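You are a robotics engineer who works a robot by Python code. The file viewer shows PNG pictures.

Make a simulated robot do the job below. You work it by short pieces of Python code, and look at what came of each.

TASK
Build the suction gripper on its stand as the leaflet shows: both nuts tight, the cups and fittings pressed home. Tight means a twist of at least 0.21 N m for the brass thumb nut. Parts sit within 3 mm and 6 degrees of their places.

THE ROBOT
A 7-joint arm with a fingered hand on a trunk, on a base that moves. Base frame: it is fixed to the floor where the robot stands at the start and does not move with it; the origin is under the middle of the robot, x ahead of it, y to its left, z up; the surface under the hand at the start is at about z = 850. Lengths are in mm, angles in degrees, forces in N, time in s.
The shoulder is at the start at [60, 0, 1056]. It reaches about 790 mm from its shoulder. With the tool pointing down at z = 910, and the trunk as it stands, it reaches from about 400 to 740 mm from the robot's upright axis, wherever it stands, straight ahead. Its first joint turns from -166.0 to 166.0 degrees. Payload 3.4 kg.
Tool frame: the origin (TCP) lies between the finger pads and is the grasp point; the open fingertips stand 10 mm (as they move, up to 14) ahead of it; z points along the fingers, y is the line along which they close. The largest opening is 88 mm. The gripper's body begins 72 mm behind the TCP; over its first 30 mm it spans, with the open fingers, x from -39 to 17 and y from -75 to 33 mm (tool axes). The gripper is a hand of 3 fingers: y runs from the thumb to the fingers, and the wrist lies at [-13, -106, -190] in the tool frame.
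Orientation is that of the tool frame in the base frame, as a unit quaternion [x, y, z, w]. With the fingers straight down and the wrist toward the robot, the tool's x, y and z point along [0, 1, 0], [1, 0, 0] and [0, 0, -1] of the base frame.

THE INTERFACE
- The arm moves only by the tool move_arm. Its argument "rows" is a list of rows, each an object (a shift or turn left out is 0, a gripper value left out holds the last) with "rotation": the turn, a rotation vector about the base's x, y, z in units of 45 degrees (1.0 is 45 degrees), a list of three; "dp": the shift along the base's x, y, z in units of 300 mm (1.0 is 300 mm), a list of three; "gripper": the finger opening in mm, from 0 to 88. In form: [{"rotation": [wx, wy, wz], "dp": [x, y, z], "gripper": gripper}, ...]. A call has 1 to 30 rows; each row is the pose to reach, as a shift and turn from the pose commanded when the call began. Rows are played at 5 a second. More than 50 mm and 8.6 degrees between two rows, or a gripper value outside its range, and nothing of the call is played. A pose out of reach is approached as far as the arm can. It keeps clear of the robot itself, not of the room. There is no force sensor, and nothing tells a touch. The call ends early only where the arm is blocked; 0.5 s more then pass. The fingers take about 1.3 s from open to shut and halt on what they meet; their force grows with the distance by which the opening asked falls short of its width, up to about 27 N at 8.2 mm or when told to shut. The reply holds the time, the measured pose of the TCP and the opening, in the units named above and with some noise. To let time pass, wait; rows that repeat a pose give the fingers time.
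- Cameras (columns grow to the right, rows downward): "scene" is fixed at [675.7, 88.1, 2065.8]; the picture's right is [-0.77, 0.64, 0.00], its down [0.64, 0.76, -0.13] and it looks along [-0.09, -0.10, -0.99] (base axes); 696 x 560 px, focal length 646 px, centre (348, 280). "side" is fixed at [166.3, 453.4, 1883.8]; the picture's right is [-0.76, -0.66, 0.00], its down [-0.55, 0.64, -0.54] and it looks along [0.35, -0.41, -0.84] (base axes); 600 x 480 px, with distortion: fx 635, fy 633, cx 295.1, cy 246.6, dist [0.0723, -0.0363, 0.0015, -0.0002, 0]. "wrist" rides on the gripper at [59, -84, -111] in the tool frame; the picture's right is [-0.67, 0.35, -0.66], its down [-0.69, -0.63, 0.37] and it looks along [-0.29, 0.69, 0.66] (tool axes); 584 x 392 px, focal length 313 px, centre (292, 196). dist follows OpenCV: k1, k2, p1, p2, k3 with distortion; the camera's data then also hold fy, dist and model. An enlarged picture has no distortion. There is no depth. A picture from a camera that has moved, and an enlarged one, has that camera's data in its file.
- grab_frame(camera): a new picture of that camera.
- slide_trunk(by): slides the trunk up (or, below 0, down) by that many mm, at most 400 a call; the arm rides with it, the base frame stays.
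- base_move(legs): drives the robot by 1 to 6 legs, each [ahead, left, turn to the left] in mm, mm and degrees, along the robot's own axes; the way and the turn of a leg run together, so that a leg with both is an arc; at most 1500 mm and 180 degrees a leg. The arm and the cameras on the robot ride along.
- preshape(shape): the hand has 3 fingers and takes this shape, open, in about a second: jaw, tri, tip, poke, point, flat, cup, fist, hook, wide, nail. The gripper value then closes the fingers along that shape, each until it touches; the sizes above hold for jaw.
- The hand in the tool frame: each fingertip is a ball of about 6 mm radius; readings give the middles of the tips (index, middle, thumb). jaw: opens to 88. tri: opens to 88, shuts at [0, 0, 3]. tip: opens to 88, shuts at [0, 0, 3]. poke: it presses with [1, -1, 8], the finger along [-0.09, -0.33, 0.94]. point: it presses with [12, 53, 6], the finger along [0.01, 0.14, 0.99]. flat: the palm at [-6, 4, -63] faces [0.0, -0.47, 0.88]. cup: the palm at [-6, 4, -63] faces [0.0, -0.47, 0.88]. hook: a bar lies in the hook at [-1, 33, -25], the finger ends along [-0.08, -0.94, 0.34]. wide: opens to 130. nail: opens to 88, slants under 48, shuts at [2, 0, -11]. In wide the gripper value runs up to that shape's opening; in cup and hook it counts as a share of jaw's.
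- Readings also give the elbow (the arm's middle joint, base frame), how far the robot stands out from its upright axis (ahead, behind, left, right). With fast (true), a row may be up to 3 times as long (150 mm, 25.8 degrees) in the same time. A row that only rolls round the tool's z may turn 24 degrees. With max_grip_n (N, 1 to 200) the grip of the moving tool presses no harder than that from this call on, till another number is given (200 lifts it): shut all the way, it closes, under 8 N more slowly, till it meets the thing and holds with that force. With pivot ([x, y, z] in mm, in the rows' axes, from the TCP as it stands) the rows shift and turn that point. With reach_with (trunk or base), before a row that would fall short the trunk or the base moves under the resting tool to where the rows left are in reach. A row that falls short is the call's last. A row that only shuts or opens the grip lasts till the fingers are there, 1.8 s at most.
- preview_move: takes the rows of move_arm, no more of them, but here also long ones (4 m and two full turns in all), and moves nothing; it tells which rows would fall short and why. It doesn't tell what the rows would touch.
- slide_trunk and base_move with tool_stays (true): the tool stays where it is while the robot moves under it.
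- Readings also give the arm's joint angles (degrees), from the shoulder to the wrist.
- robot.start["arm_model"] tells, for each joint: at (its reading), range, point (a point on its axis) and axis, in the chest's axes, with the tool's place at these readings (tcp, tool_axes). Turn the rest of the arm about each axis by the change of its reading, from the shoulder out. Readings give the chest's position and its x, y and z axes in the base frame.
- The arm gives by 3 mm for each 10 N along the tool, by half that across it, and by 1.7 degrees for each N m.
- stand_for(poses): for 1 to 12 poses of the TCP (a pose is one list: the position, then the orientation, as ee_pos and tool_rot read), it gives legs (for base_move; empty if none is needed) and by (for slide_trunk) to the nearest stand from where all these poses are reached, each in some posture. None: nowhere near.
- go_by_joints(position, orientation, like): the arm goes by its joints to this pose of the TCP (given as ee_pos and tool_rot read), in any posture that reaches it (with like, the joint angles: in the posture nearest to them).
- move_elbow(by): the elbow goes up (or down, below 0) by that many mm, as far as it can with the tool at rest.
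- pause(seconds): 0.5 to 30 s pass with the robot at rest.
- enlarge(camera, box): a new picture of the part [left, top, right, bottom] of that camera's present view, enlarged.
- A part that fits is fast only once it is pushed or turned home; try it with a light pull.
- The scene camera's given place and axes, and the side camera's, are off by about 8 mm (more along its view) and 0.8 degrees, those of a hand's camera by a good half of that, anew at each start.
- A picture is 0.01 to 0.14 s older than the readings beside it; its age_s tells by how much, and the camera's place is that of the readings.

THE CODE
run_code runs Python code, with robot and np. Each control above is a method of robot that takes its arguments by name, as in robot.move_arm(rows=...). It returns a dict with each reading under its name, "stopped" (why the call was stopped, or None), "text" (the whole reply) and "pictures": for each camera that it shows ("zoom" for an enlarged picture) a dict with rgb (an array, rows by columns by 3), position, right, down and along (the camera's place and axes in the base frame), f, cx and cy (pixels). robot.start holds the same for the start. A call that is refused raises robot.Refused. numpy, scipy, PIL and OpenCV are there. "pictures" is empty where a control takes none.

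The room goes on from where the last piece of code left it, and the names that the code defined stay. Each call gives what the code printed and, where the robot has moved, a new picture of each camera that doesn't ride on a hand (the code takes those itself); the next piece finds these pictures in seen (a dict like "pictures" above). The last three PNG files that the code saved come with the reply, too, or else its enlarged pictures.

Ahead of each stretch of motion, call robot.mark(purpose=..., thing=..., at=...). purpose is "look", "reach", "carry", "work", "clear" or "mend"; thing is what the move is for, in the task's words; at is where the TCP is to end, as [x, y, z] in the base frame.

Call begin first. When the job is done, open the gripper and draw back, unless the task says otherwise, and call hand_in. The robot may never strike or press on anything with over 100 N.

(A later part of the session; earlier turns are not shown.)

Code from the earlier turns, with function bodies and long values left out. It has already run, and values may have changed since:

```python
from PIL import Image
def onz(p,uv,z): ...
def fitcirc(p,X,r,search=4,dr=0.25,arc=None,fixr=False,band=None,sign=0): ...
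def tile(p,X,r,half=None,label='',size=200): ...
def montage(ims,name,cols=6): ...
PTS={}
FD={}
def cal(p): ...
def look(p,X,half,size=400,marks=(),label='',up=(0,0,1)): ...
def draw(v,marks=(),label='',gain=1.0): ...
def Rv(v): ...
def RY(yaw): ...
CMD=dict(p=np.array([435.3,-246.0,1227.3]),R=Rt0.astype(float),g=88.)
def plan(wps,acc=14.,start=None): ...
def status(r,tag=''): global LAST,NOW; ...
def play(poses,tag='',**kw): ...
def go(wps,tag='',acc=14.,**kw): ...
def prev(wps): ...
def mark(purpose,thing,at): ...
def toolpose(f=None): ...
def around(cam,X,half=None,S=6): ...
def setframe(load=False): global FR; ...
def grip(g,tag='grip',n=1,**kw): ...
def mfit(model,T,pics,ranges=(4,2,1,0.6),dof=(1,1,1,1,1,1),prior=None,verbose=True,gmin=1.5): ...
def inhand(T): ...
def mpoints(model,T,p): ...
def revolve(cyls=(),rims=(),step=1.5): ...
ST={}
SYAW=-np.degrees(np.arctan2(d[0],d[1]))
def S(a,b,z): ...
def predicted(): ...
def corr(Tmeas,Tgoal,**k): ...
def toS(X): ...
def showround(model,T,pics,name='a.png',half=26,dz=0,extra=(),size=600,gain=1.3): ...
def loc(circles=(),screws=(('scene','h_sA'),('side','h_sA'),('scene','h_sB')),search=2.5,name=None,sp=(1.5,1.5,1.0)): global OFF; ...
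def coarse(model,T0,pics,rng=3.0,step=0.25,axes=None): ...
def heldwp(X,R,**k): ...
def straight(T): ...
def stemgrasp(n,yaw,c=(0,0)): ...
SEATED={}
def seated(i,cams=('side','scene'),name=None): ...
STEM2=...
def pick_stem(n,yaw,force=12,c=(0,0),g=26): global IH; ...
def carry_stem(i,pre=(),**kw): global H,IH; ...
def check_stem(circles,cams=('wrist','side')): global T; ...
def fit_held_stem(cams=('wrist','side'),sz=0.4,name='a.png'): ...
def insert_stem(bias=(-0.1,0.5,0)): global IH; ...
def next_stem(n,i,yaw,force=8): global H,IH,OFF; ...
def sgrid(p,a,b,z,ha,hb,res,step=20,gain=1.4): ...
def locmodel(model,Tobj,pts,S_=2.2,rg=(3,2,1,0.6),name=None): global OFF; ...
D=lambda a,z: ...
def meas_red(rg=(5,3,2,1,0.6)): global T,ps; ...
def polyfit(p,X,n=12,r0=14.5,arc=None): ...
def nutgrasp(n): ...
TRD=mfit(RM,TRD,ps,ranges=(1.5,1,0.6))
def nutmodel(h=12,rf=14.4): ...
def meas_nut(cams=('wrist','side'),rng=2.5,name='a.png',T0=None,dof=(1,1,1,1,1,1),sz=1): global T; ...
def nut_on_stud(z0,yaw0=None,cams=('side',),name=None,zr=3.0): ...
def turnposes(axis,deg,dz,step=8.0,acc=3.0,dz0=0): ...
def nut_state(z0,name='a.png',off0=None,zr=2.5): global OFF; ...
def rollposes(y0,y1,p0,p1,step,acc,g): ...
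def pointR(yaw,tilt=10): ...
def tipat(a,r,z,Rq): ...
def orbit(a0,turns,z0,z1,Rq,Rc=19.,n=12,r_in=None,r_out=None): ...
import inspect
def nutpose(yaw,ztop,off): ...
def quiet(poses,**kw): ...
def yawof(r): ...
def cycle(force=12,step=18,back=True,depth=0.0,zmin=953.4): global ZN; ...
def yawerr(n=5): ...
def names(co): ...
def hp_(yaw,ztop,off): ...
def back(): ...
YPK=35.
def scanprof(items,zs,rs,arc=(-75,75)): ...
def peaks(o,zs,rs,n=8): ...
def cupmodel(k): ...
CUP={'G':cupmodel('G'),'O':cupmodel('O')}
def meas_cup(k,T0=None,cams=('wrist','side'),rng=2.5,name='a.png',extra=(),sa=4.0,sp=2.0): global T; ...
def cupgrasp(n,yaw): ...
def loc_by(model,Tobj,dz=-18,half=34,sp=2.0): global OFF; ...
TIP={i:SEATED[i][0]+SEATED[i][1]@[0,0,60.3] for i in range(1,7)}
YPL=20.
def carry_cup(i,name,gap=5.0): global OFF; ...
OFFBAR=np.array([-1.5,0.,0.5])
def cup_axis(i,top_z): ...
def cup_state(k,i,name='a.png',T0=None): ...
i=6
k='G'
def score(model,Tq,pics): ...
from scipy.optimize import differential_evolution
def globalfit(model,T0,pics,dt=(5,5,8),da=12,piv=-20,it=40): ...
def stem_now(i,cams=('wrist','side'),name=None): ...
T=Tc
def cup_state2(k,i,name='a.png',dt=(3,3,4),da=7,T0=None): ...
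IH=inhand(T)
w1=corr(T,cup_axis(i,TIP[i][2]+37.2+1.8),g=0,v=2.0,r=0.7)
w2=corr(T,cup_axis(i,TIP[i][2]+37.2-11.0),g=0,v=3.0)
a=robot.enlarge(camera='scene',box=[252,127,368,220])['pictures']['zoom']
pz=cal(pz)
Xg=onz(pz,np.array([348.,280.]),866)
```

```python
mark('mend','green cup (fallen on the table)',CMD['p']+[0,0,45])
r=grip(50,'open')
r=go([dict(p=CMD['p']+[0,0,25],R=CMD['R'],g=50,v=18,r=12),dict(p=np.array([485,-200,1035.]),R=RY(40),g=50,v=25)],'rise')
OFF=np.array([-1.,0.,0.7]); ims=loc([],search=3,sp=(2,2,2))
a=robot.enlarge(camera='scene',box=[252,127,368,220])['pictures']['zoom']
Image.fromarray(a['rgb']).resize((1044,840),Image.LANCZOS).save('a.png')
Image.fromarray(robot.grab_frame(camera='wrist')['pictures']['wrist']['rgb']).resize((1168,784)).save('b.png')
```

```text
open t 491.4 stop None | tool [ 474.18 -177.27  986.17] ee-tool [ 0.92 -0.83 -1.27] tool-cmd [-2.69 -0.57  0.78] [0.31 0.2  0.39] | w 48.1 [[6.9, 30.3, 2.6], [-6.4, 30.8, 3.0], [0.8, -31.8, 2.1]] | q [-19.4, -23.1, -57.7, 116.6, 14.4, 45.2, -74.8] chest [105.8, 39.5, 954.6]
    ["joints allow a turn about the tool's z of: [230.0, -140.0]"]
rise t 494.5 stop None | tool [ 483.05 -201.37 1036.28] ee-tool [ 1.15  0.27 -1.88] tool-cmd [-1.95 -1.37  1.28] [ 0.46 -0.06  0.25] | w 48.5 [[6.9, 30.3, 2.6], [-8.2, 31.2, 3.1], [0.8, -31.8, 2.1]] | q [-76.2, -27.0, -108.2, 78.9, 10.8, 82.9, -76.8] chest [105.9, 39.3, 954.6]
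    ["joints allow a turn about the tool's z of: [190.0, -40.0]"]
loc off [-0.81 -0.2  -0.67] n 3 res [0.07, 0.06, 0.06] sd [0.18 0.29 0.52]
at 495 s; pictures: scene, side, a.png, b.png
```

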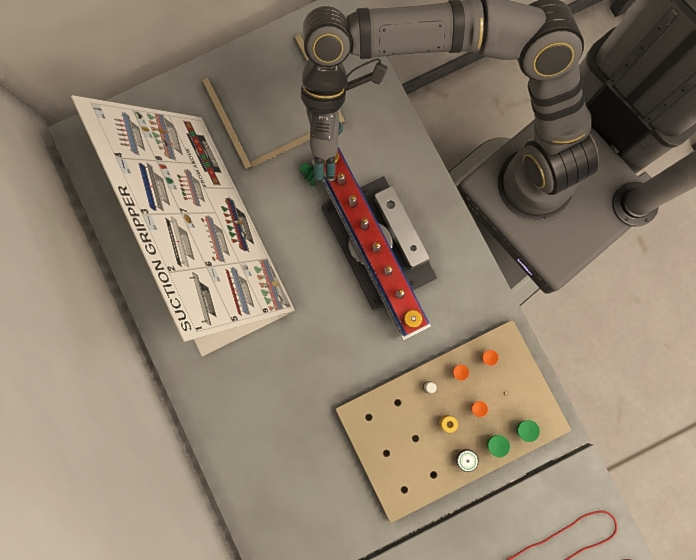

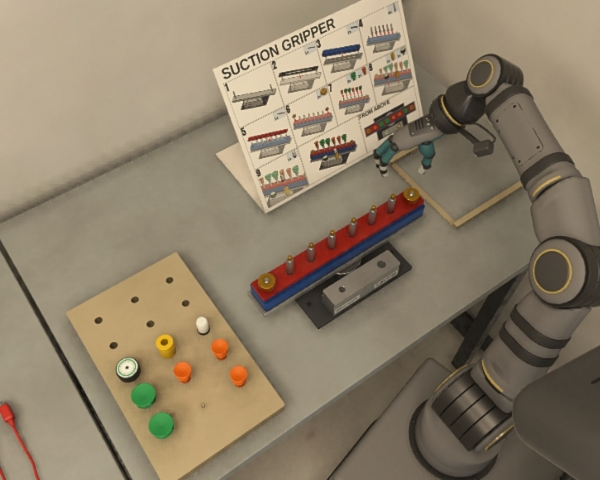

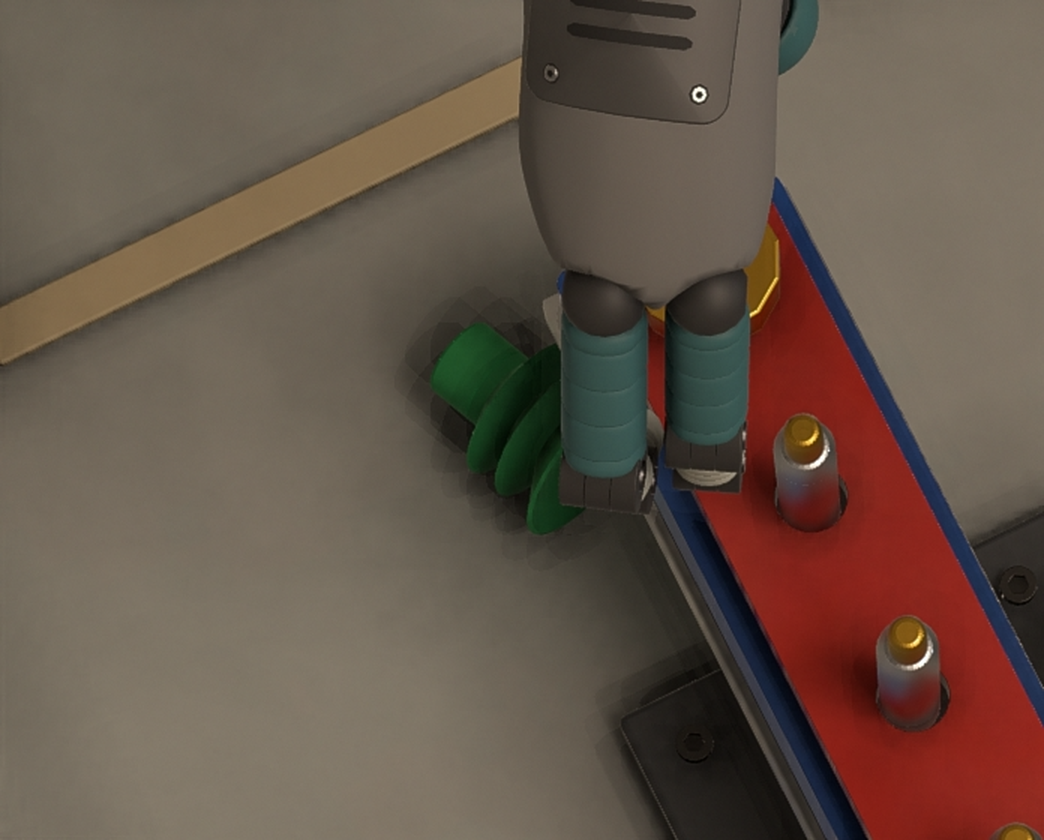

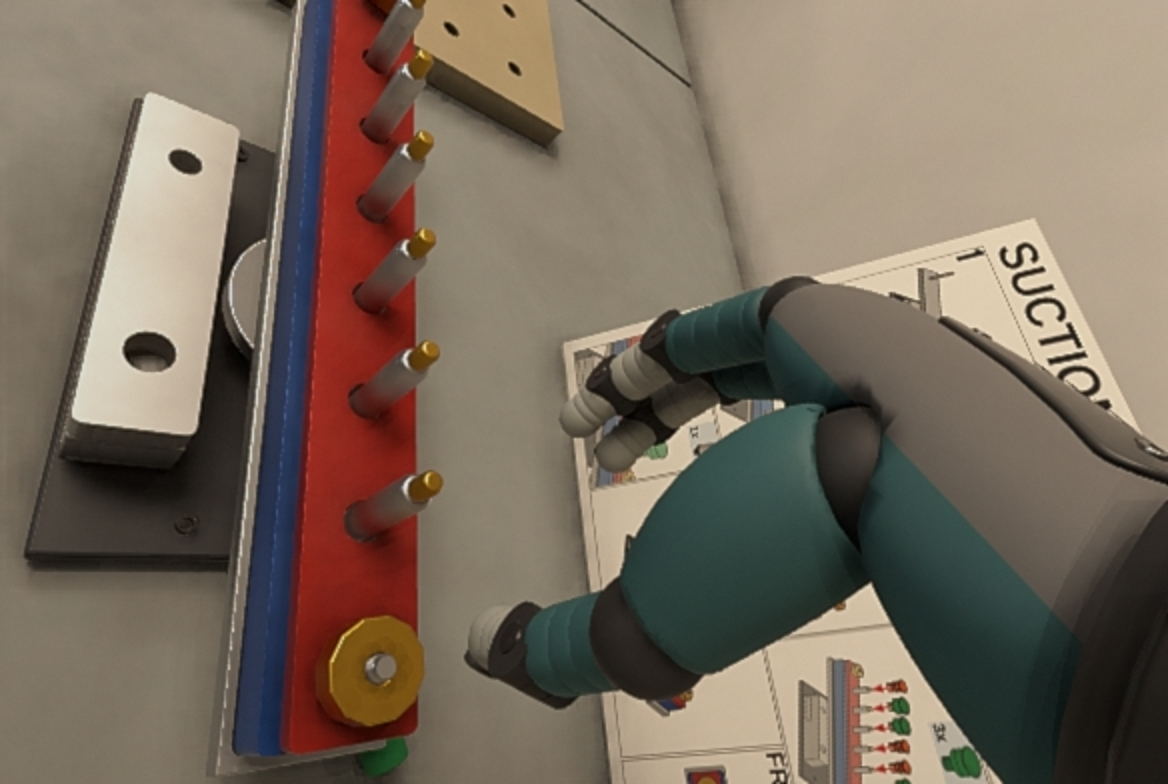

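```python
def lying(x):
    tl=np.radians(6.0); u=np.array([np.cos(np.radians(x[2]))*np.cos(tl),np.sin(np.radians(x[2]))*np.cos(tl),np.sin(tl)])
    ex=np.cross([0,0,1.],u); ex/=np.linalg.norm(ex); R_=np.stack([ex,np.cross(u,ex),u],1)
    return np.array([x[0],x[1],849.3+18.9*np.cos(tl)]),R_
LY=revolve(cyls=[(-36.5,-27,8.87)],rims=[(0.15,18.9,'all'),(-10.7,16.93,(-100,100)),(-18.8,16.9,(-100,100)),(-37.2,8.87,(-90,90))])
X0=onz(pz,np.array([770/2,630/2.]),868); print(X0)
s=differential_evolution(lambda x:-score(LY,lying(x),[pz]),[(X0[0]-6,X0[0]+6),(X0[1]-6,X0[1]+6),(75,115)],seed=1,popsize=25,maxiter=60,tol=1e-5,polish=False)
TL=lying(s.x); print(s.x,TL[0],TL[1][:,2]); print('lip',toS(TL[0]),'groove',toS(TL[0]+TL[1]@[0,0,-14.7]),'neck end',toS(TL[0]+TL[1]@[0,0,-37.2]))
v=look(pz,TL[0]+TL[1]@[0,0,-15],60,900,[],'',up=(1,0,0)); P,_=mpoints(LY,TL,pz)
grid=[('pts',[S(a_,b_,z_) for b_ in np.arange(-200,-120,2.)],0,c_) for a_,z_,c_ in ((20,940.7,(255,255,0)),(25,900,(0,255,255)))]+[('pts',[S(a_,-180,900) for a_ in np.arange(-30,30,2.)],0,(0,255,255))]
draw(v,[('pts',TL[0]+P@TL[1].T)]+grid,'',1.6).save('a.png')
print(LAST['text']); print({k_:np.round(toS(v_),1) for k_,v_ in ST.items()})
```

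```text
[ 501.11 -230.75  868.  ]
[ 498.15 -231.14   98.53] [ 498.15 -231.14  868.1 ] [-0.15  0.98  0.1 ]
lip [  31.77 -159.96  868.1 ] groove [  37.3  -173.5   866.56] neck end [  45.78 -194.21  864.21]
t: 494.5
ee_pos: [484.2, -201.1, 1034.4]
tool_rot: [0.42, 0.907, 0.003, -0.002]
width: 48.5
shape: tri
fingertips: [[6.9, 30.3, 2.6], [-8.2, 31.2, 3.1], [0.8, -31.8, 2.1]]
joint angles: [-76.2, -27.0, -108.2, 78.9, 10.8, 82.9, -76.8]
elbow: [168.9, -91.9, 1181.1]
joints allow a turn about the tool's z of: [190.0, -40.0]
trunk travel left (down, up): [-429.0, 161.0]
robot x, y, heading: [102.0, 33.8, -0.2]
stands out: [432.0, 262.0, 274.0, 381.0]
chest position: [105.9, 39.3, 954.6]
chest axes: [[1.0, 0.0, 0.0006], [0.0, 1.0, 0.0001], [-0.0006, -0.0001, 1.0]]
{'tL': array([ -0. , 160.2, 961.4]), 'tR': array([   0. , -160.2,  961.5])}
at 495 s; pictures: a.png
```

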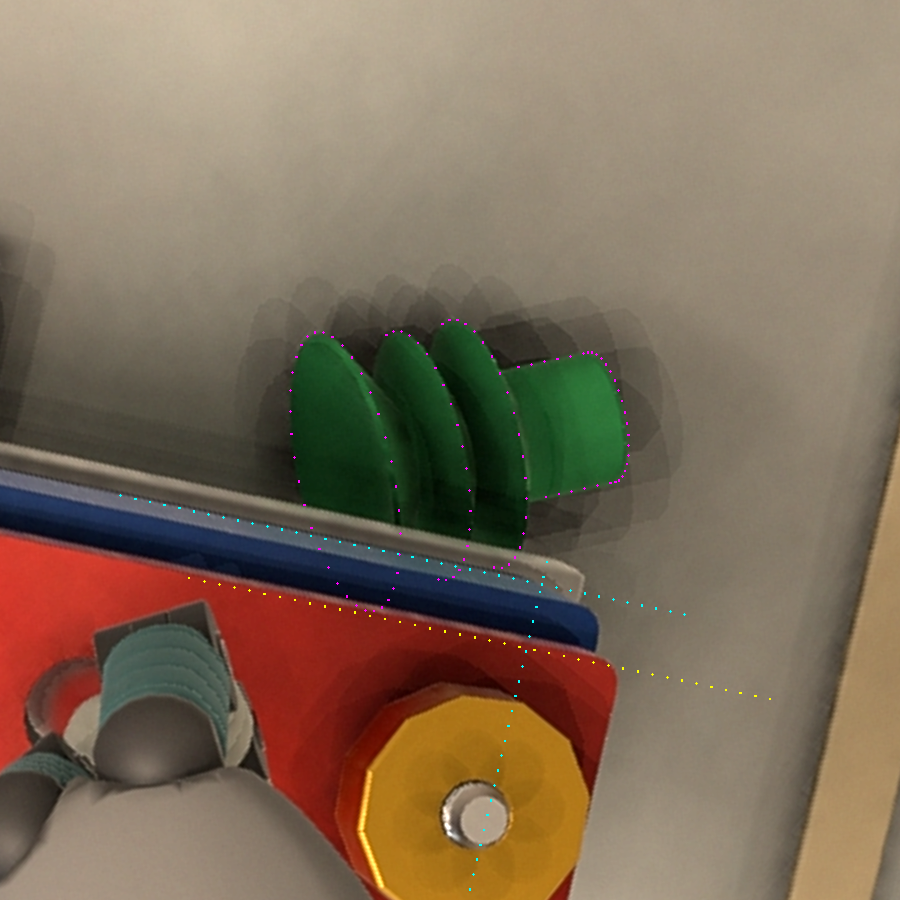

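```python
GD=-9.5   # tips below the lip
def cupgrasp(n,yaw,gd=None): return PTS[n]+[0,0,(GD if gd is None else gd)+3.0]-RY(yaw)@np.array([-0.5,0,0])
OFFTRAY=np.array([-2.7,1.0,0.0])
def reach_cup(n,name,first=()):
    global OFF
    k_=n[0]; g_=54 if k_=='G' else 44; tg=cupgrasp(n,YPK); OFF=OFFTRAY.copy(); p_=first[-1]['p'] if first else CMD['p']
    top=tg+[0,0,66]-OFF; d=np.linalg.norm((top-p_)[:2]); mid=top+(p_-top)*min(0.55,150/d); mid[2]=max(p_[2]-12,1012)
    wps=list(first)+[dict(p=mid,R=RY(YPK),g=g_,v=44,r=60),dict(p=top,R=RY(YPK),g=g_,v=40,r=25),dict(p=tg+[0,0,16]-OFF,R=RY(YPK),g=g_,v=20,r=4),dict(p=tg-OFF,R=RY(YPK),g=g_,v=7)]
    prev(wps); mark('reach',name,tg); r=go(wps,'to '+n)
    setframe(); FD[FR][:3]=OFF; loc_by(CUP[k_],(PTS[n],np.eye(3))); print('tool-tg',toolpose()[0]-tg); return tg
tg=reach_cup('O1','orange cup')
pz1=around('wrist',PTS['O1']+[0,0,-18],half=34)
zs2=np.arange(-40,2,0.1); rs2=np.arange(6,16,0.1)
print([tuple(map(float,x)) for x in peaks(scanprof([(pz1,PTS['O1'],(-85,35))],zs2,rs2),zs2,rs2)])
showround(CUP['O'],(PTS['O1'],np.eye(3)),[pz1,around('side',PTS['O1'])],'a.png',half=36,dz=-20,size=560)
```

```text
18 rows; every row is in reach
to O1 t 498.7 stop None | tool [479.86 225.7  907.63] ee-tool [ 0.34 -1.5  -0.83] tool-cmd [-1.8  -0.25  3.09] [0.39 0.09 0.38] | w 44.3 [[6.8, 27.8, 3.4], [-8.1, 27.9, 2.5], [-0.1, -28.2, 2.6]] | q [-30.0, -13.2, -4.4, 132.3, 12.9, 24.7, -19.9] chest [105.6, 40.7, 956.1]
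    ["joints allow a turn about the tool's z of: [0.0, -160.0]"]
  fit [('wrist', 88, 87)] t [478.71 226.61 909.68] yaw,rx,ry [-0.  0.  0.] sd [0.12 0.02 0.15]
off [-2.16  0.93  1.36]
tool-tg [ 0.54 -0.07  1.36]
[(-37.3, 8.8, 10.0), (-37.4, 8.8, 10.0), (-37.2, 8.9, 10.0), (-37.2, 8.8, 10.0), (-37.1, 8.8, 10.0), (-37.1, 8.9, 10.0), (-36.9, 8.9, 10.0), (-37.0, 8.9, 10.0)]
at 499 s; pictures: scene, side, a.png
```

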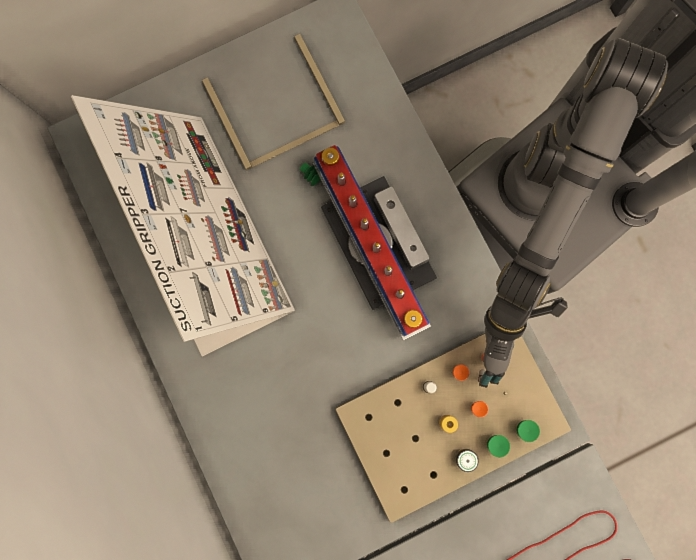

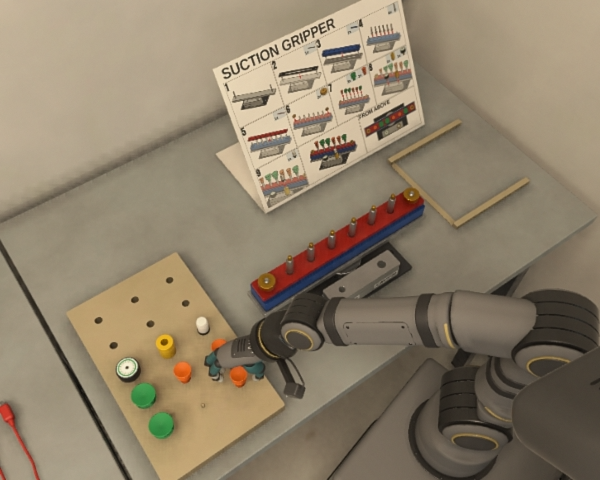

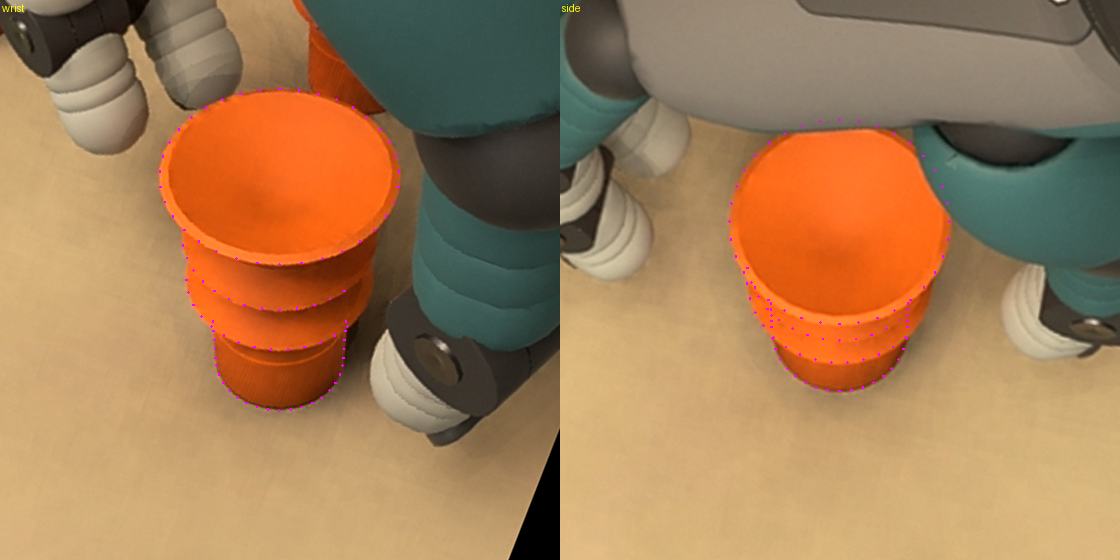

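```python
def close_cup(n,tg,force=10):
    global IH
    e=tg-toolpose()[0]; ps_=[]
    if np.linalg.norm(e)>1.2: ps_=[dict(p=CMD['p']+e,R=CMD['R'],g=CMD['g'])]
    pp=ps_[-1]['p'] if ps_ else CMD['p'].copy()
    r=play(ps_+[dict(p=pp,R=CMD['R'].copy(),g=0.)],'close',max_grip_n=force)
    loc([],screws=(('scene','h_sA'),('side','h_sA')),search=2,sp=(1,1,1))
    meas_cup(n[0],T0=(PTS[n].copy(),np.eye(3))); IH=inhand(T); print(T[0]-PTS[n])
close_cup('O1',tg+[0,0,-0.5])
```

```text
close t 500.7 stop None | tool [479.46 224.68 905.02] ee-tool [ 0.64  0.92 -1.62] tool-cmd [-1.66 -1.34  2.34] [0.3  0.04 0.42] | w 16.9 [[6.6, 12.9, 3.1], [-6.8, 14.2, 4.5], [0.3, -16.9, 3.5]] | q [-30.1, -13.1, -4.4, 132.6, 13.0, 24.2, -19.9] chest [105.5, 40.7, 956.2]
    ["joints allow a turn about the tool's z of: [0.0, -160.0]"]
loc off [-2.52  1.02  1.21] n 1 res [0.04] sd [0.42 0.36 0.92]
  fit [('wrist', 87, 75), ('side', 87, 78)] t [478.57 226.02 911.11] yaw,rx,ry [-0.   -0.02 -0.46] sd [0.04 0.03 0.07 0.07 0.07]
in hand [-0.78 -0.6  -7.21] axis [ 0.56 -0.22] | bottom [478.87 226.01 873.91] tilt [-0.46  0.02]
[-0.68 -0.52  0.06]
at 501 s; pictures: scene, side, a.png
```

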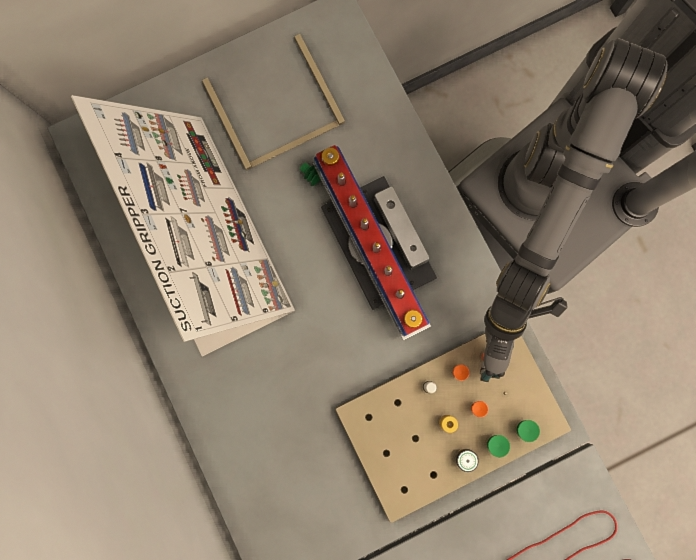

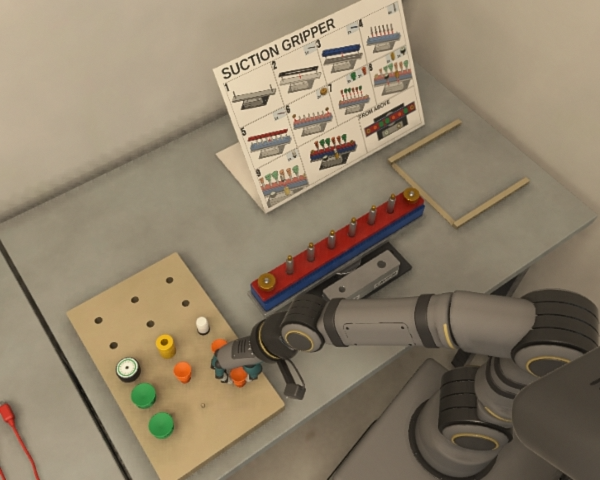

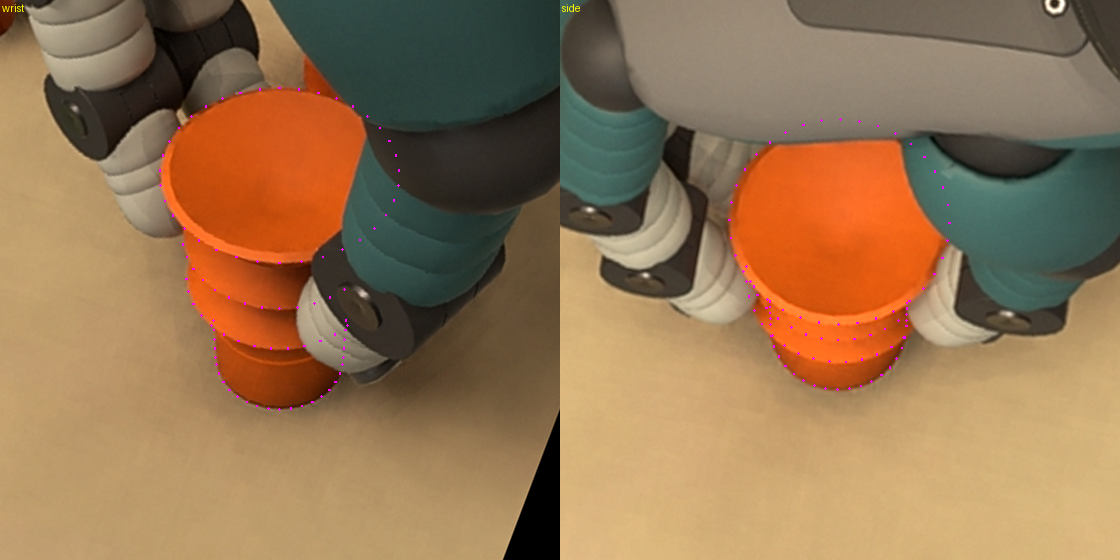

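```python
def carry_cup(i,name,gap=5.0):
    global OFF
    Rg_=RY(YPL); top=TIP[i]+[0,0,37.2+gap]; p_here=CMD['p'].copy()
    OFF=OFFBAR.copy()
    w3=heldwp(top+[0,0,15],Rg_,g=0,v=42,r=13); w4=heldwp(top,Rg_,g=0,v=9)
    mid=p_here+(w3['p']-p_here)*min(0.4,130/np.linalg.norm((w3['p']-p_here)[:2])); mid[2]=w3['p'][2]-2
    wps=[dict(p=p_here+[0,0,66],R=CMD['R'],g=0,v=24,r=28),dict(p=mid,R=RY((YPK+YPL)/2),g=0,v=42,r=45),w3,w4]
    prev(wps); mark('carry',name,w4['p']+[0,0,-gap-10])
    return go(wps,'carry')
OFFBAR=np.array([-1.0,-0.3,0.5]); i=5; k='O'
TIP[5]=seated(5)[0][0]+SEATED[5][1]@[0,0,60.3]
r=carry_cup(5,'orange cup (onto the second stem from the right)')
b=cup_state2(k,i)
```

```text
fit [('side', 75, 69), ('scene', 62, 51)] t [ 489.45 -133.12  930.93] yaw,rx,ry [-0.   -0.19 -0.07] sd [0.05 0.08 0.1  0.12 0.07]
5 collar-hole [0.76 0.52 2.2 ] top-hole [ 0.69  0.71 62.5 ]
16 rows; every row is in reach
carry t 504.4 stop None | tool [ 488.77 -133.65 1027.14] ee-tool [ 1.63 -0.25 -0.64] tool-cmd [-1.9  -1.95  1.42] [ 0.54 -0.05  0.36] | w 17.4 [[7.5, 12.7, 3.5], [-8.5, 13.4, 3.0], [-0.4, -14.8, 1.8]] | q [-26.8, -13.9, -61.6, 102.3, 20.5, 64.4, -62.2] chest [105.5, 40.2, 956.6]
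    ["joints allow a turn about the tool's z of: [170.0, -10.0]"]
loc off [-0.92 -0.56  1.16] n 3 res [0.02, 0.02, 0.0] sd [0.18 0.26 0.52]
  fit [('wrist', 85, 80), ('side', 89, 82)] t [ 490.7  -133.73 1032.21] yaw,rx,ry [-15.1    0.99   2.83] sd [0.05 0.03 0.05 0.07 0.08]
in hand [-1.66  0.39 -5.35] axis [-1.95  1.96] | bottom [ 489.09 -132.63  995.06] tilt [ 2.47 -1.69]
   => bottom - tip [-0.28  0.29  3.83]
at 504 s; pictures: scene, side, a.png
```

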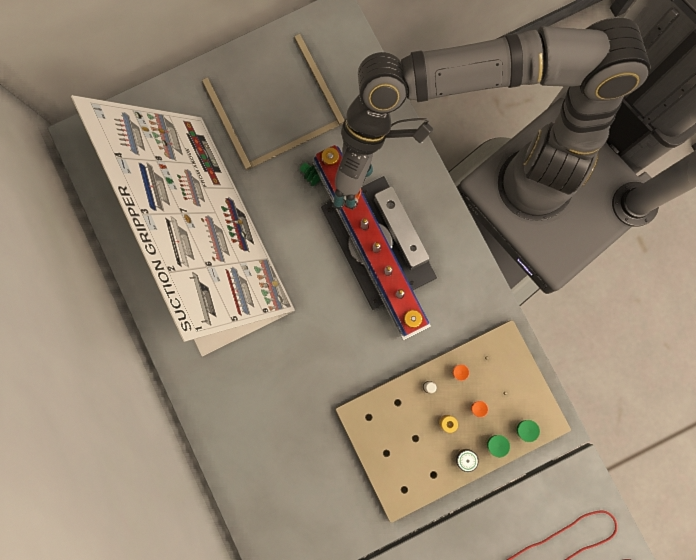

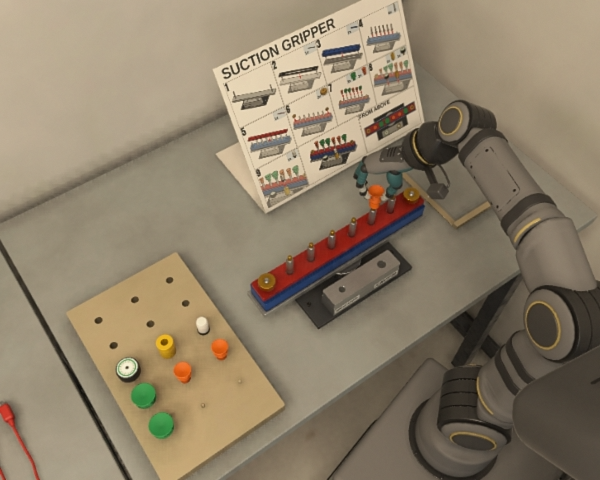

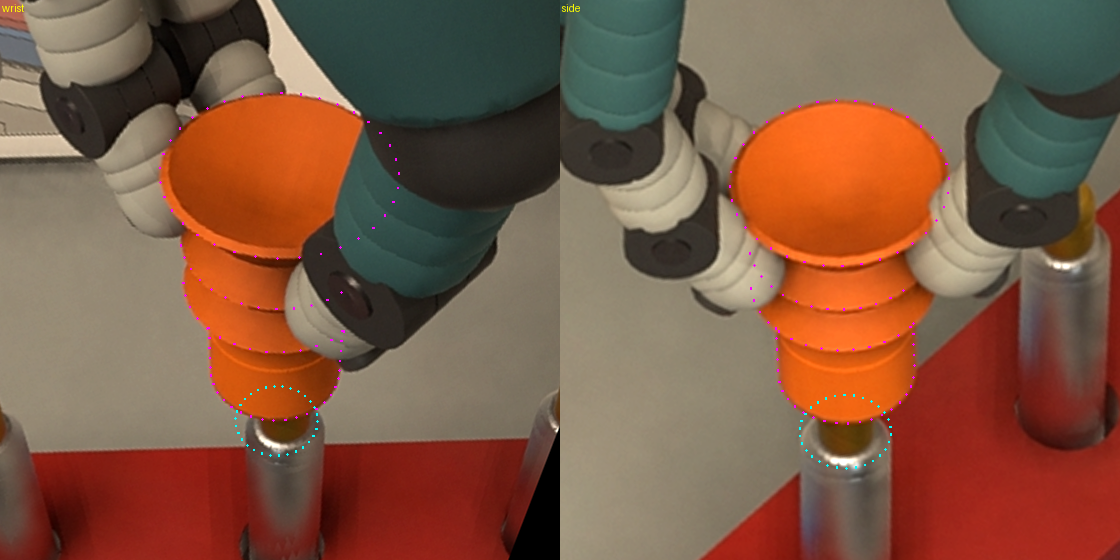

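```python
STEMS=revolve(cyls=[(14,47,5.95)])
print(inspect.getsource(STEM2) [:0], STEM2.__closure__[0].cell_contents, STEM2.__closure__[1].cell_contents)
def stem_xy(i,cams=('wrist','side'),name=None):
    H_=PTS['c%d'%i]+[0,0,0.15]; pics=[around(c,H_+[0,0,34],half=24) for c in cams]; m=revolve(cyls=[(15,44,STEMR)])
    T0=coarse(m,(H_,np.eye(3)),pics,rng=1.25)
    Ts=mfit(m,T0,pics,ranges=(0.8,0.6,0.5),dof=(1,1,0,1,1,0),gmin=0.3,prior=lambda t,R:np.r_[(t-H_)[:2]/0.7,np.degrees(R[:2,2])/0.3],verbose=False)
    tp=Ts[0]+Ts[1]@[0,0,60.2]; print(' stem',i,'foot',(Ts[0]-H_)[:2],'tip',tp-PTS['c%d'%i])
    if name: showround(m,Ts,pics,name,half=30,dz=38,size=450)
    return tp
STEMR=[c[2] for c in STEM2.__closure__[0].cell_contents if c[2]>5][0]
TIP[5]=stem_xy(5,name='b.png'); print(T[0]+T[1]@[0,0,-37.2]-TIP[5])
```

```text
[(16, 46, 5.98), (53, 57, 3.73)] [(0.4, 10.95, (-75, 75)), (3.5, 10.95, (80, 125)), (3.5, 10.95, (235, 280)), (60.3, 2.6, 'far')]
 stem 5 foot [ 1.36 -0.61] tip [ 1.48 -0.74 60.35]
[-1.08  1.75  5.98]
at 504 s; pictures: b.png
```

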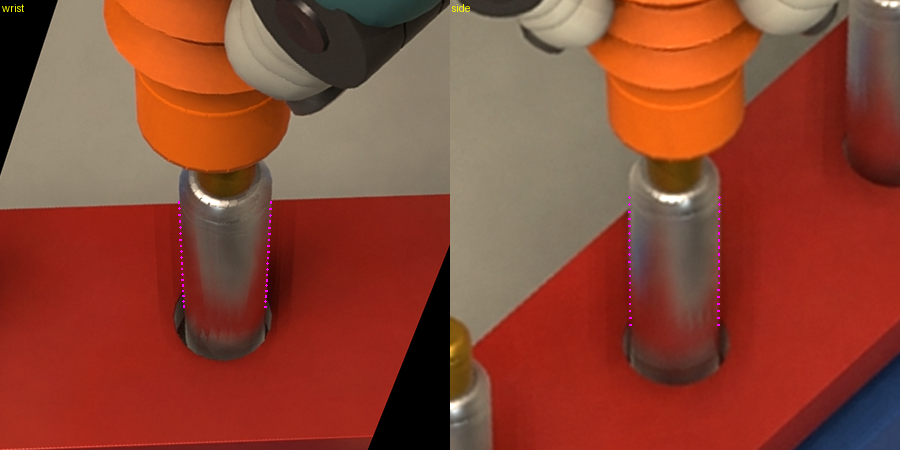

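```python
ims=[]
for n,X_,rr in (('tL',ST['tL'],3.0),('tR',ST['tR'],3.0),('ind',PTS['ind'],6.2),('ej',PTS['ej'],8.2)):
    for cam in ('scene','side'):
        pq_=around(cam,X_); Yc,r2,e=fitcirc(pq_,X_,rr,search=2.5,dr=0.02); print(n,cam,Yc-X_,round(r2,2),round(e,2)); ims.append(tile(pq_,Yc,r2,label=n+cam,size=200))
montage(ims,'b.png',8)
```

```text
tL scene [-0.1  -0.03  0.  ] 3.01 0.0
tL side [-0.21 -0.05  0.  ] 2.98 0.0
tR scene [0.01 0.22 0.  ] 2.98 0.01
tR side [-0.08  0.26  0.  ] 2.97 0.0
ind scene [-0.02 -0.01  0.  ] 6.2 0.04
ind side [ 0.06 -0.04  0.  ] 6.16 0.04
ej scene [0.01 0.04 0.  ] 8.16 0.05
ej side [-0.04  0.    0.  ] 8.15 0.04
at 504 s; pictures: b.png
```

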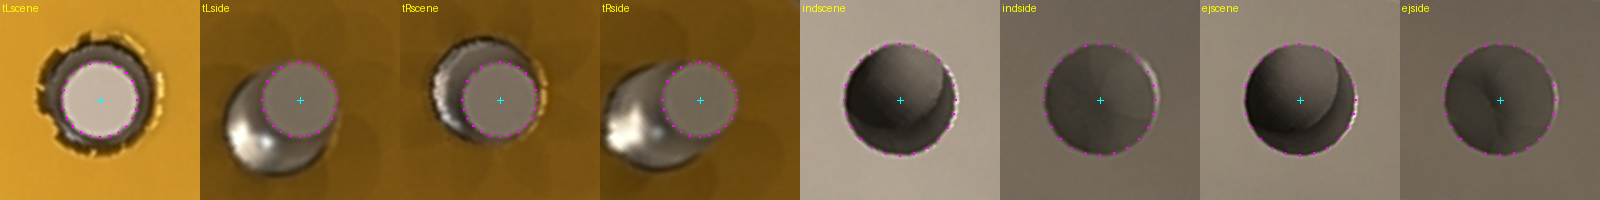

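```python
ims=[]
for j in (1,2,3,4,6):
    for cam in ('scene','side'):
        X_=TIP[j]; pq_=around(cam,X_); Yc,r2,e=fitcirc(pq_,X_,2.6,search=2.5,dr=0.15); print(j,cam,np.round(Yc-X_,2),'from hole',np.round((Yc-PTS['c%d'%j])[:2],2),round(r2,2),round(e,2)); ims.append(tile(pq_,Yc,r2,label=str(j)+cam,size=180))
montage(ims,'b.png',10)
Tk=T; print(TRD)
```

```text
1 scene [0.93 0.35 0.  ] from hole [ 1.06 -0.06] 2.58 0.1
1 side [0.78 0.22 0.  ] from hole [ 0.91 -0.19] 3.01 0.1
2 scene [1.01 0.3  0.  ] from hole [1.35 0.71] 2.51 0.08
2 side [0.86 0.17 0.  ] from hole [1.2  0.57] 2.99 0.08
3 scene [1.22 0.4  0.  ] from hole [1.32 0.97] 2.54 0.05
3 side [1.09 0.29 0.  ] from hole [1.19 0.85] 3.0 0.08
4 scene [1.45 0.51 0.  ] from hole [ 1.05 -0.09] 2.57 0.05
4 side [ 1.44 -0.03  0.  ] from hole [ 1.05 -0.62] 2.6 0.07
6 scene [-0.54  1.75  0.  ] from hole [-0.23  2.07] 2.51 0.17
6 side [-1.7  -1.78  0.  ] from hole [-1.38 -1.46] 2.38 0.05
(array([504.87, -67.71, 940.73]), array([[ 0.97,  0.23,  0.01],
       [-0.23,  0.97, -0.  ],
       [-0.01,  0.  ,  1.  ]]))
at 504 s; pictures: b.png
```

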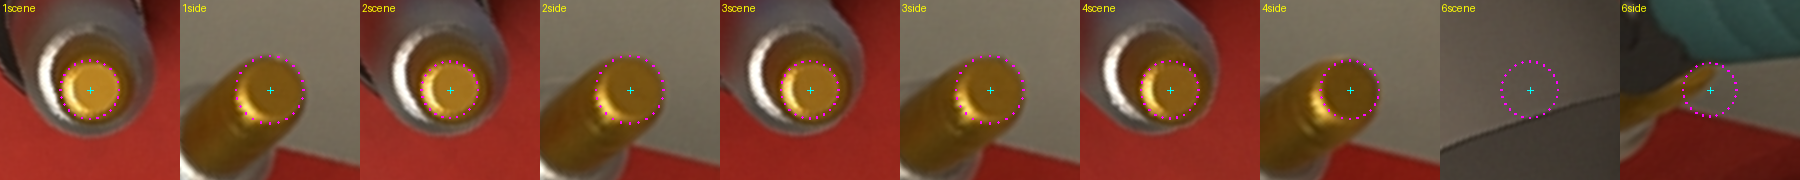

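```python
T=Tk
for j,d in ((1,(0.85,0.28)),(2,(0.93,0.23)),(3,(1.15,0.35)),(4,(1.45,0.25)),(6,(1.4,0.2))): TIP[j]=TIP[j]+[d[0],d[1],0]
IH=inhand(T)
w1=corr(T,cup_axis(i,TIP[i][2]+37.2+2.0),g=0,v=4,r=1); w2=corr(T,cup_axis(i,TIP[i][2]+37.2-9.7),g=0,v=3.0)
r=go([w1,w2],'on stem')
b=cup_state2(k,i,dt=(3,3,5))
```

```text
on stem t 507.7 stop None | tool [ 490.26 -132.35 1011.46] ee-tool [ 0.04 -1.35 -0.76] tool-cmd [-0.16  0.19  1.42] [0.29 0.11 0.35] | w 10.1 [[7.4, 9.2, 3.1], [-6.9, 11.3, 3.7], [-0.5, -11.4, 2.4]] | q [-25.2, -17.3, -59.0, 107.8, 18.4, 58.2, -63.5] chest [104.4, 39.8, 956.7]
    ["joints allow a turn about the tool's z of: [180.0, -90.0]"]
loc off [-0.8   0.4   0.18] n 3 res [0.02, 0.01, 0.01] sd [0.18 0.25 0.53]
  fit [('wrist', 84, 78), ('side', 84, 74)] t [ 490.32 -133.06 1015.66] yaw,rx,ry [-15.09  -1.16   0.94] sd [0.06 0.04 0.07 0.08 0.09]
in hand [-1.3   0.5  -5.38] axis [-1.72  3.17] | bottom [ 489.54 -133.63  978.47] tilt [1.21 0.88]
   => bottom - tip [ -0.63   0.76 -10.61]
at 508 s; pictures: scene, side, a.png
```

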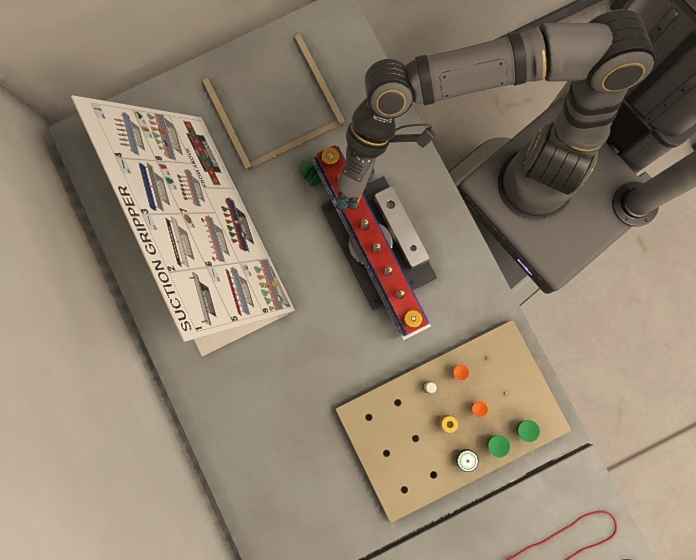

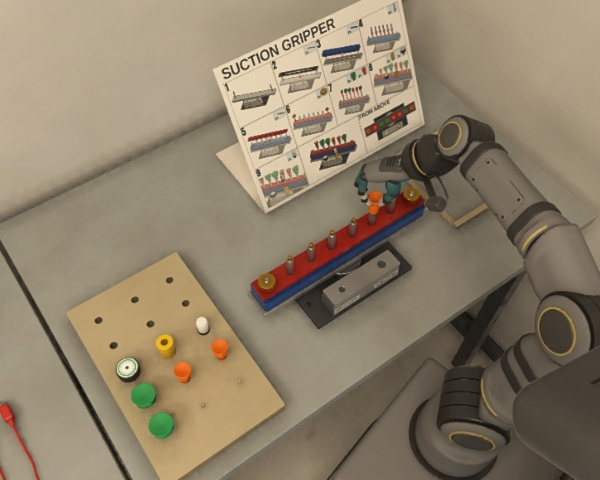

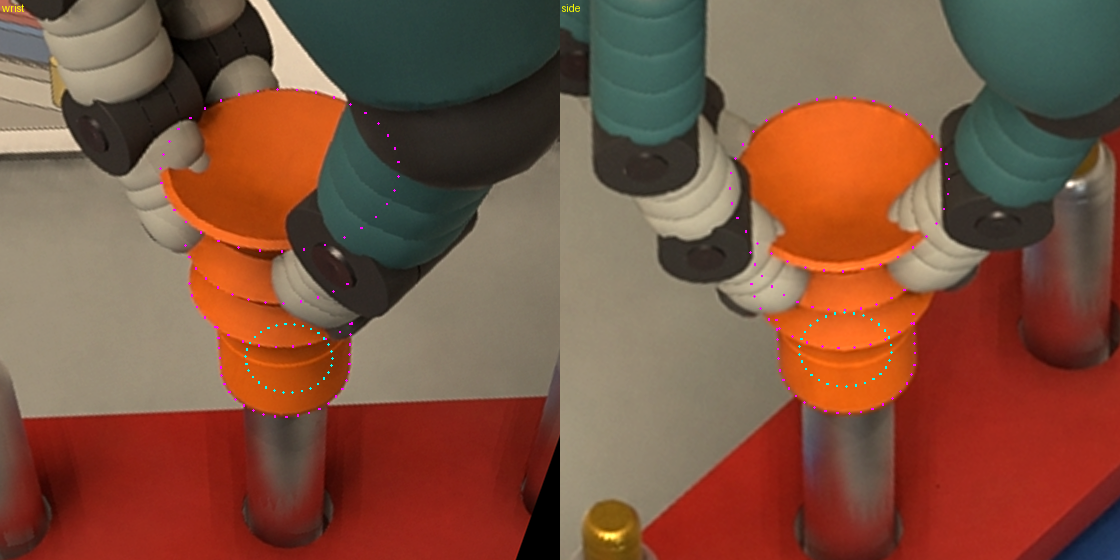

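```python
mark('work','orange cup (press home)',CMD['p']+[0,0,-5])
r=go([dict(p=CMD['p']+[0.4,-0.6,-5],R=CMD['R'],g=0,v=2.5)],'press')
b=cup_state2(k,i,dt=(2,2,4),da=4,T0=T)
```

```text
press t 509.0 stop None | tool [ 490.16 -133.22 1010.61] ee-tool [ 0.34 -0.28 -0.41] tool-cmd [-0.66 -0.08  5.58] [ 0.26 -0.24  0.44] | w 11.4 [[7.4, 9.2, 3.1], [-8.0, 9.7, 4.3], [-0.5, -11.4, 2.4]] | q [-25.4, -17.2, -59.3, 108.0, 18.8, 57.8, -63.8] chest [103.1, 40.4, 956.5]
    ["joints allow a turn about the tool's z of: [190.0, -90.0]"]
loc off [-1.28  1.01  4.64] n 3 res [0.04, 0.07, 0.04] sd [0.18 0.25 0.53]
  fit [('wrist', 82, 74), ('side', 84, 80)] t [ 490.42 -133.59 1015.37] yaw,rx,ry [-15.09  -0.89   1.05] sd [0.05 0.04 0.06 0.07 0.08]
in hand [-1.91  0.52 -5.61] axis [-2.15  3.43] | bottom [ 489.62 -133.97  978.18] tilt [1.24 0.59]
   => bottom - tip [ -0.55   0.41 -10.9 ]
at 509 s; pictures: scene, side, a.png
```

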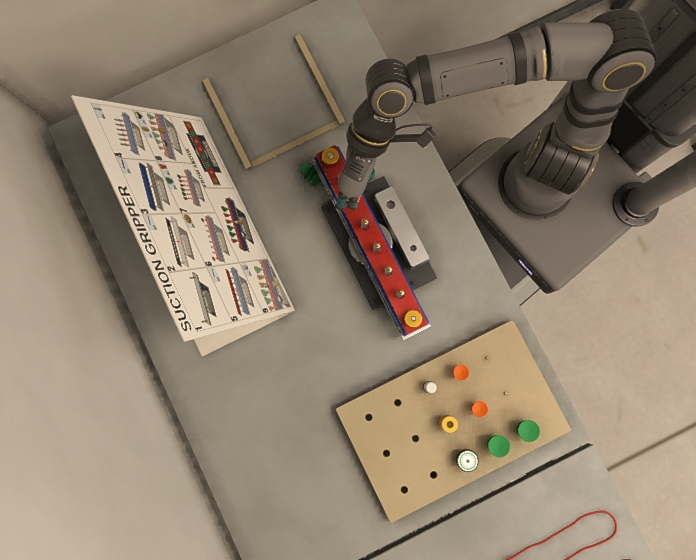

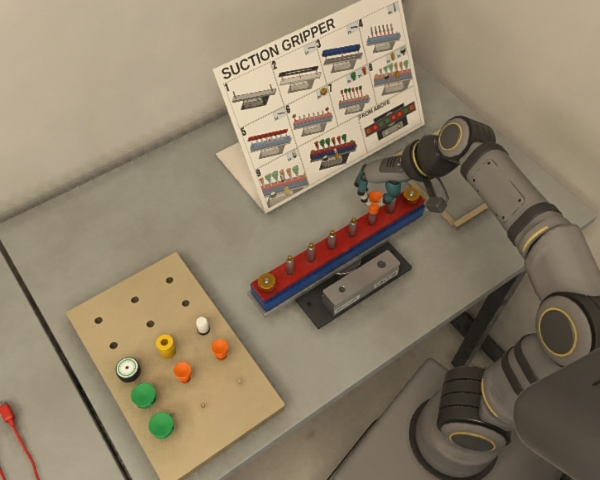

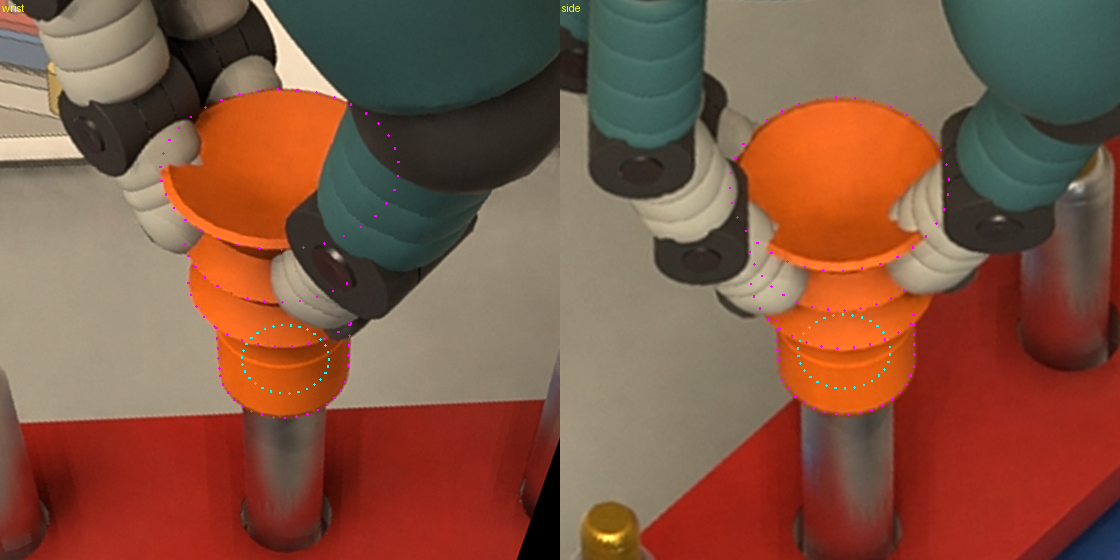

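```python
mark('work','orange cup (check with a light pull)',CMD['p']+[0,0,7])
r=go([dict(p=CMD['p']+[0,0,7.0],R=CMD['R'],g=0,v=3.0)],'pull')
OFF=OFF-[0,0,6]
b=cup_state2(k,i,dt=(2,2,4),da=4,T0=T)
```

```text
pull t 510.2 stop None | tool [ 490.23 -134.21 1010.44] ee-tool [0.27 0.31 0.36] tool-cmd [-0.59 -1.07 -1.6 ] [0.4  0.04 0.42] | w 10.9 [[7.1, 7.5, 3.4], [-8.1, 9.9, 2.8], [-0.1, -12.0, 2.4]] | q [-25.2, -17.3, -59.0, 107.7, 18.5, 58.3, -63.5] chest [105.8, 39.6, 956.0]
    ["joints allow a turn about the tool's z of: [180.0, -90.0]"]
loc off [-1.01  0.98 -1.64] n 3 res [0.02, 0.04, 0.02] sd [0.18 0.25 0.53]
  fit [('wrist', 87, 73), ('side', 83, 77)] t [ 489.59 -133.28 1016.01] yaw,rx,ry [-15.1   -0.28   0.02] sd [0.05 0.04 0.07 0.08 0.09]
in hand [-1.17 -0.42 -5.59] axis [-1.83  2.02] | bottom [ 489.53 -133.46  978.81] tilt [0.09 0.26]
   => bottom - tip [ -0.64   0.93 -10.27]
at 510 s; pictures: scene, side, a.png
```

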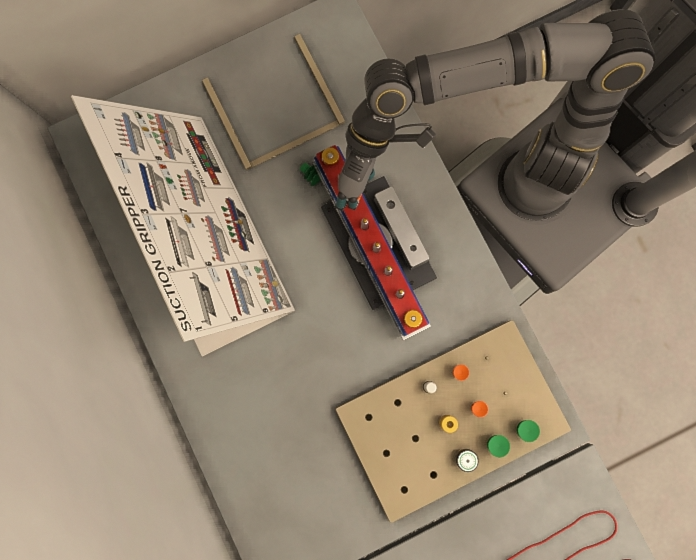

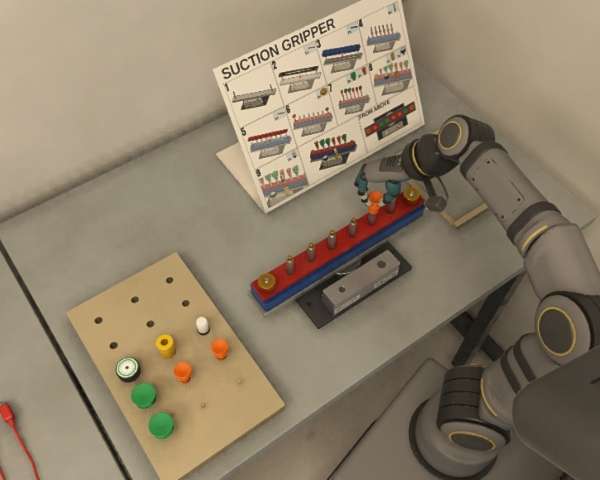

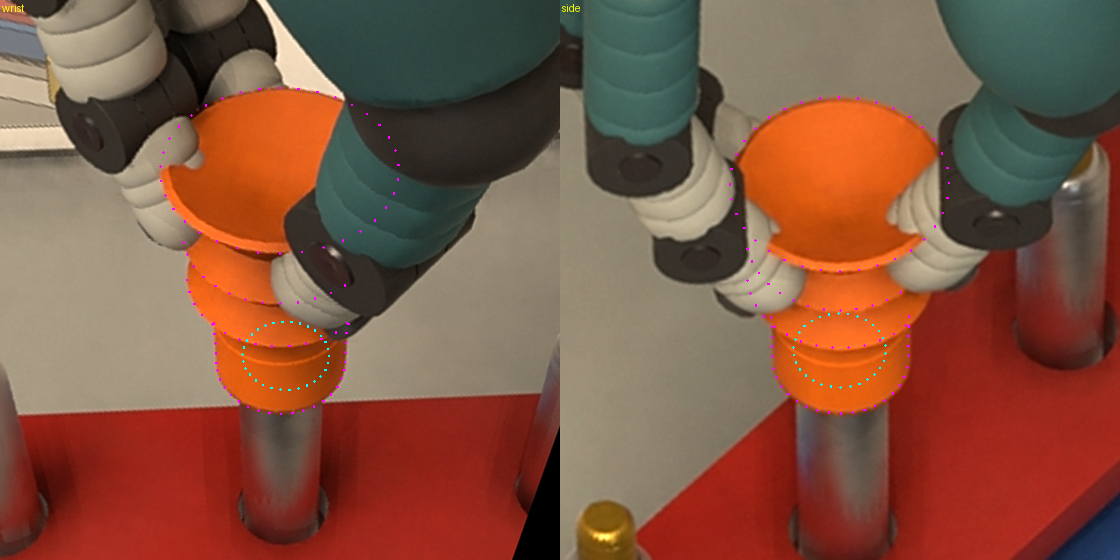

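```python
mark('clear','orange cup',CMD['p']+[0,0,32])
r=play([dict(p=CMD['p'].copy(),R=CMD['R'].copy(),g=44.)]+plan([dict(p=CMD['p']+[0,0,32],R=CMD['R'],g=44,v=20)]),'let go')
pf=dict(robot.grab_frame(camera='scene')['pictures']['scene']); pf['cam']='scene'; pf=cal(pf)
for uv in ((250,166),(341,122),(206,80)): print(uv,toS(onz(pf,np.array(uv,float),860)))
def handR(psi_s,lean):
    """x along the lying cup's axis (lip side raised by lean), y across"""
    return RY(SYAW+psi_s)@Rv([0,lean,0])
Rn=handR(22.25,8); print(Rn[:,0],TL[1][:,2])
pn=TL[0]+TL[1]@[0,0,-31.5]-3*Rn[:,2]; print(pn,toS(pn))
prev([dict(p=pn-130*Rn[:,2],R=Rn,g=30),dict(p=pn,R=Rn,g=30)])
```

```text
let go t 512.8 stop None | tool [ 489.47 -132.82 1044.77] ee-tool [ 0.03 -0.68  0.03] tool-cmd [-1.35  0.32  0.73] [0.29 0.16 0.36] | w 43.3 [[7.1, 27.3, 3.2], [-7.0, 27.7, 2.8], [0.3, -29.1, 2.4]] | q [-24.5, -16.9, -57.2, 101.7, 17.6, 63.6, -60.3] chest [105.6, 39.8, 956.1]
    ["joints allow a turn about the tool's z of: [170.0, -20.0]"]
(250, 166) [ 135.84 -241.64  860.  ]
(341, 122) [ -58.69 -242.09  860.  ]
(206, 80) [ 138.99 -437.14  860.  ]
[-0.15  0.98  0.14] [-0.15  0.98  0.1 ]
[ 502.86 -262.54  867.77] [  43.79 -189.35  867.77]
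11 rows; every row is in reach
at 513 s; pictures: scene, side
```

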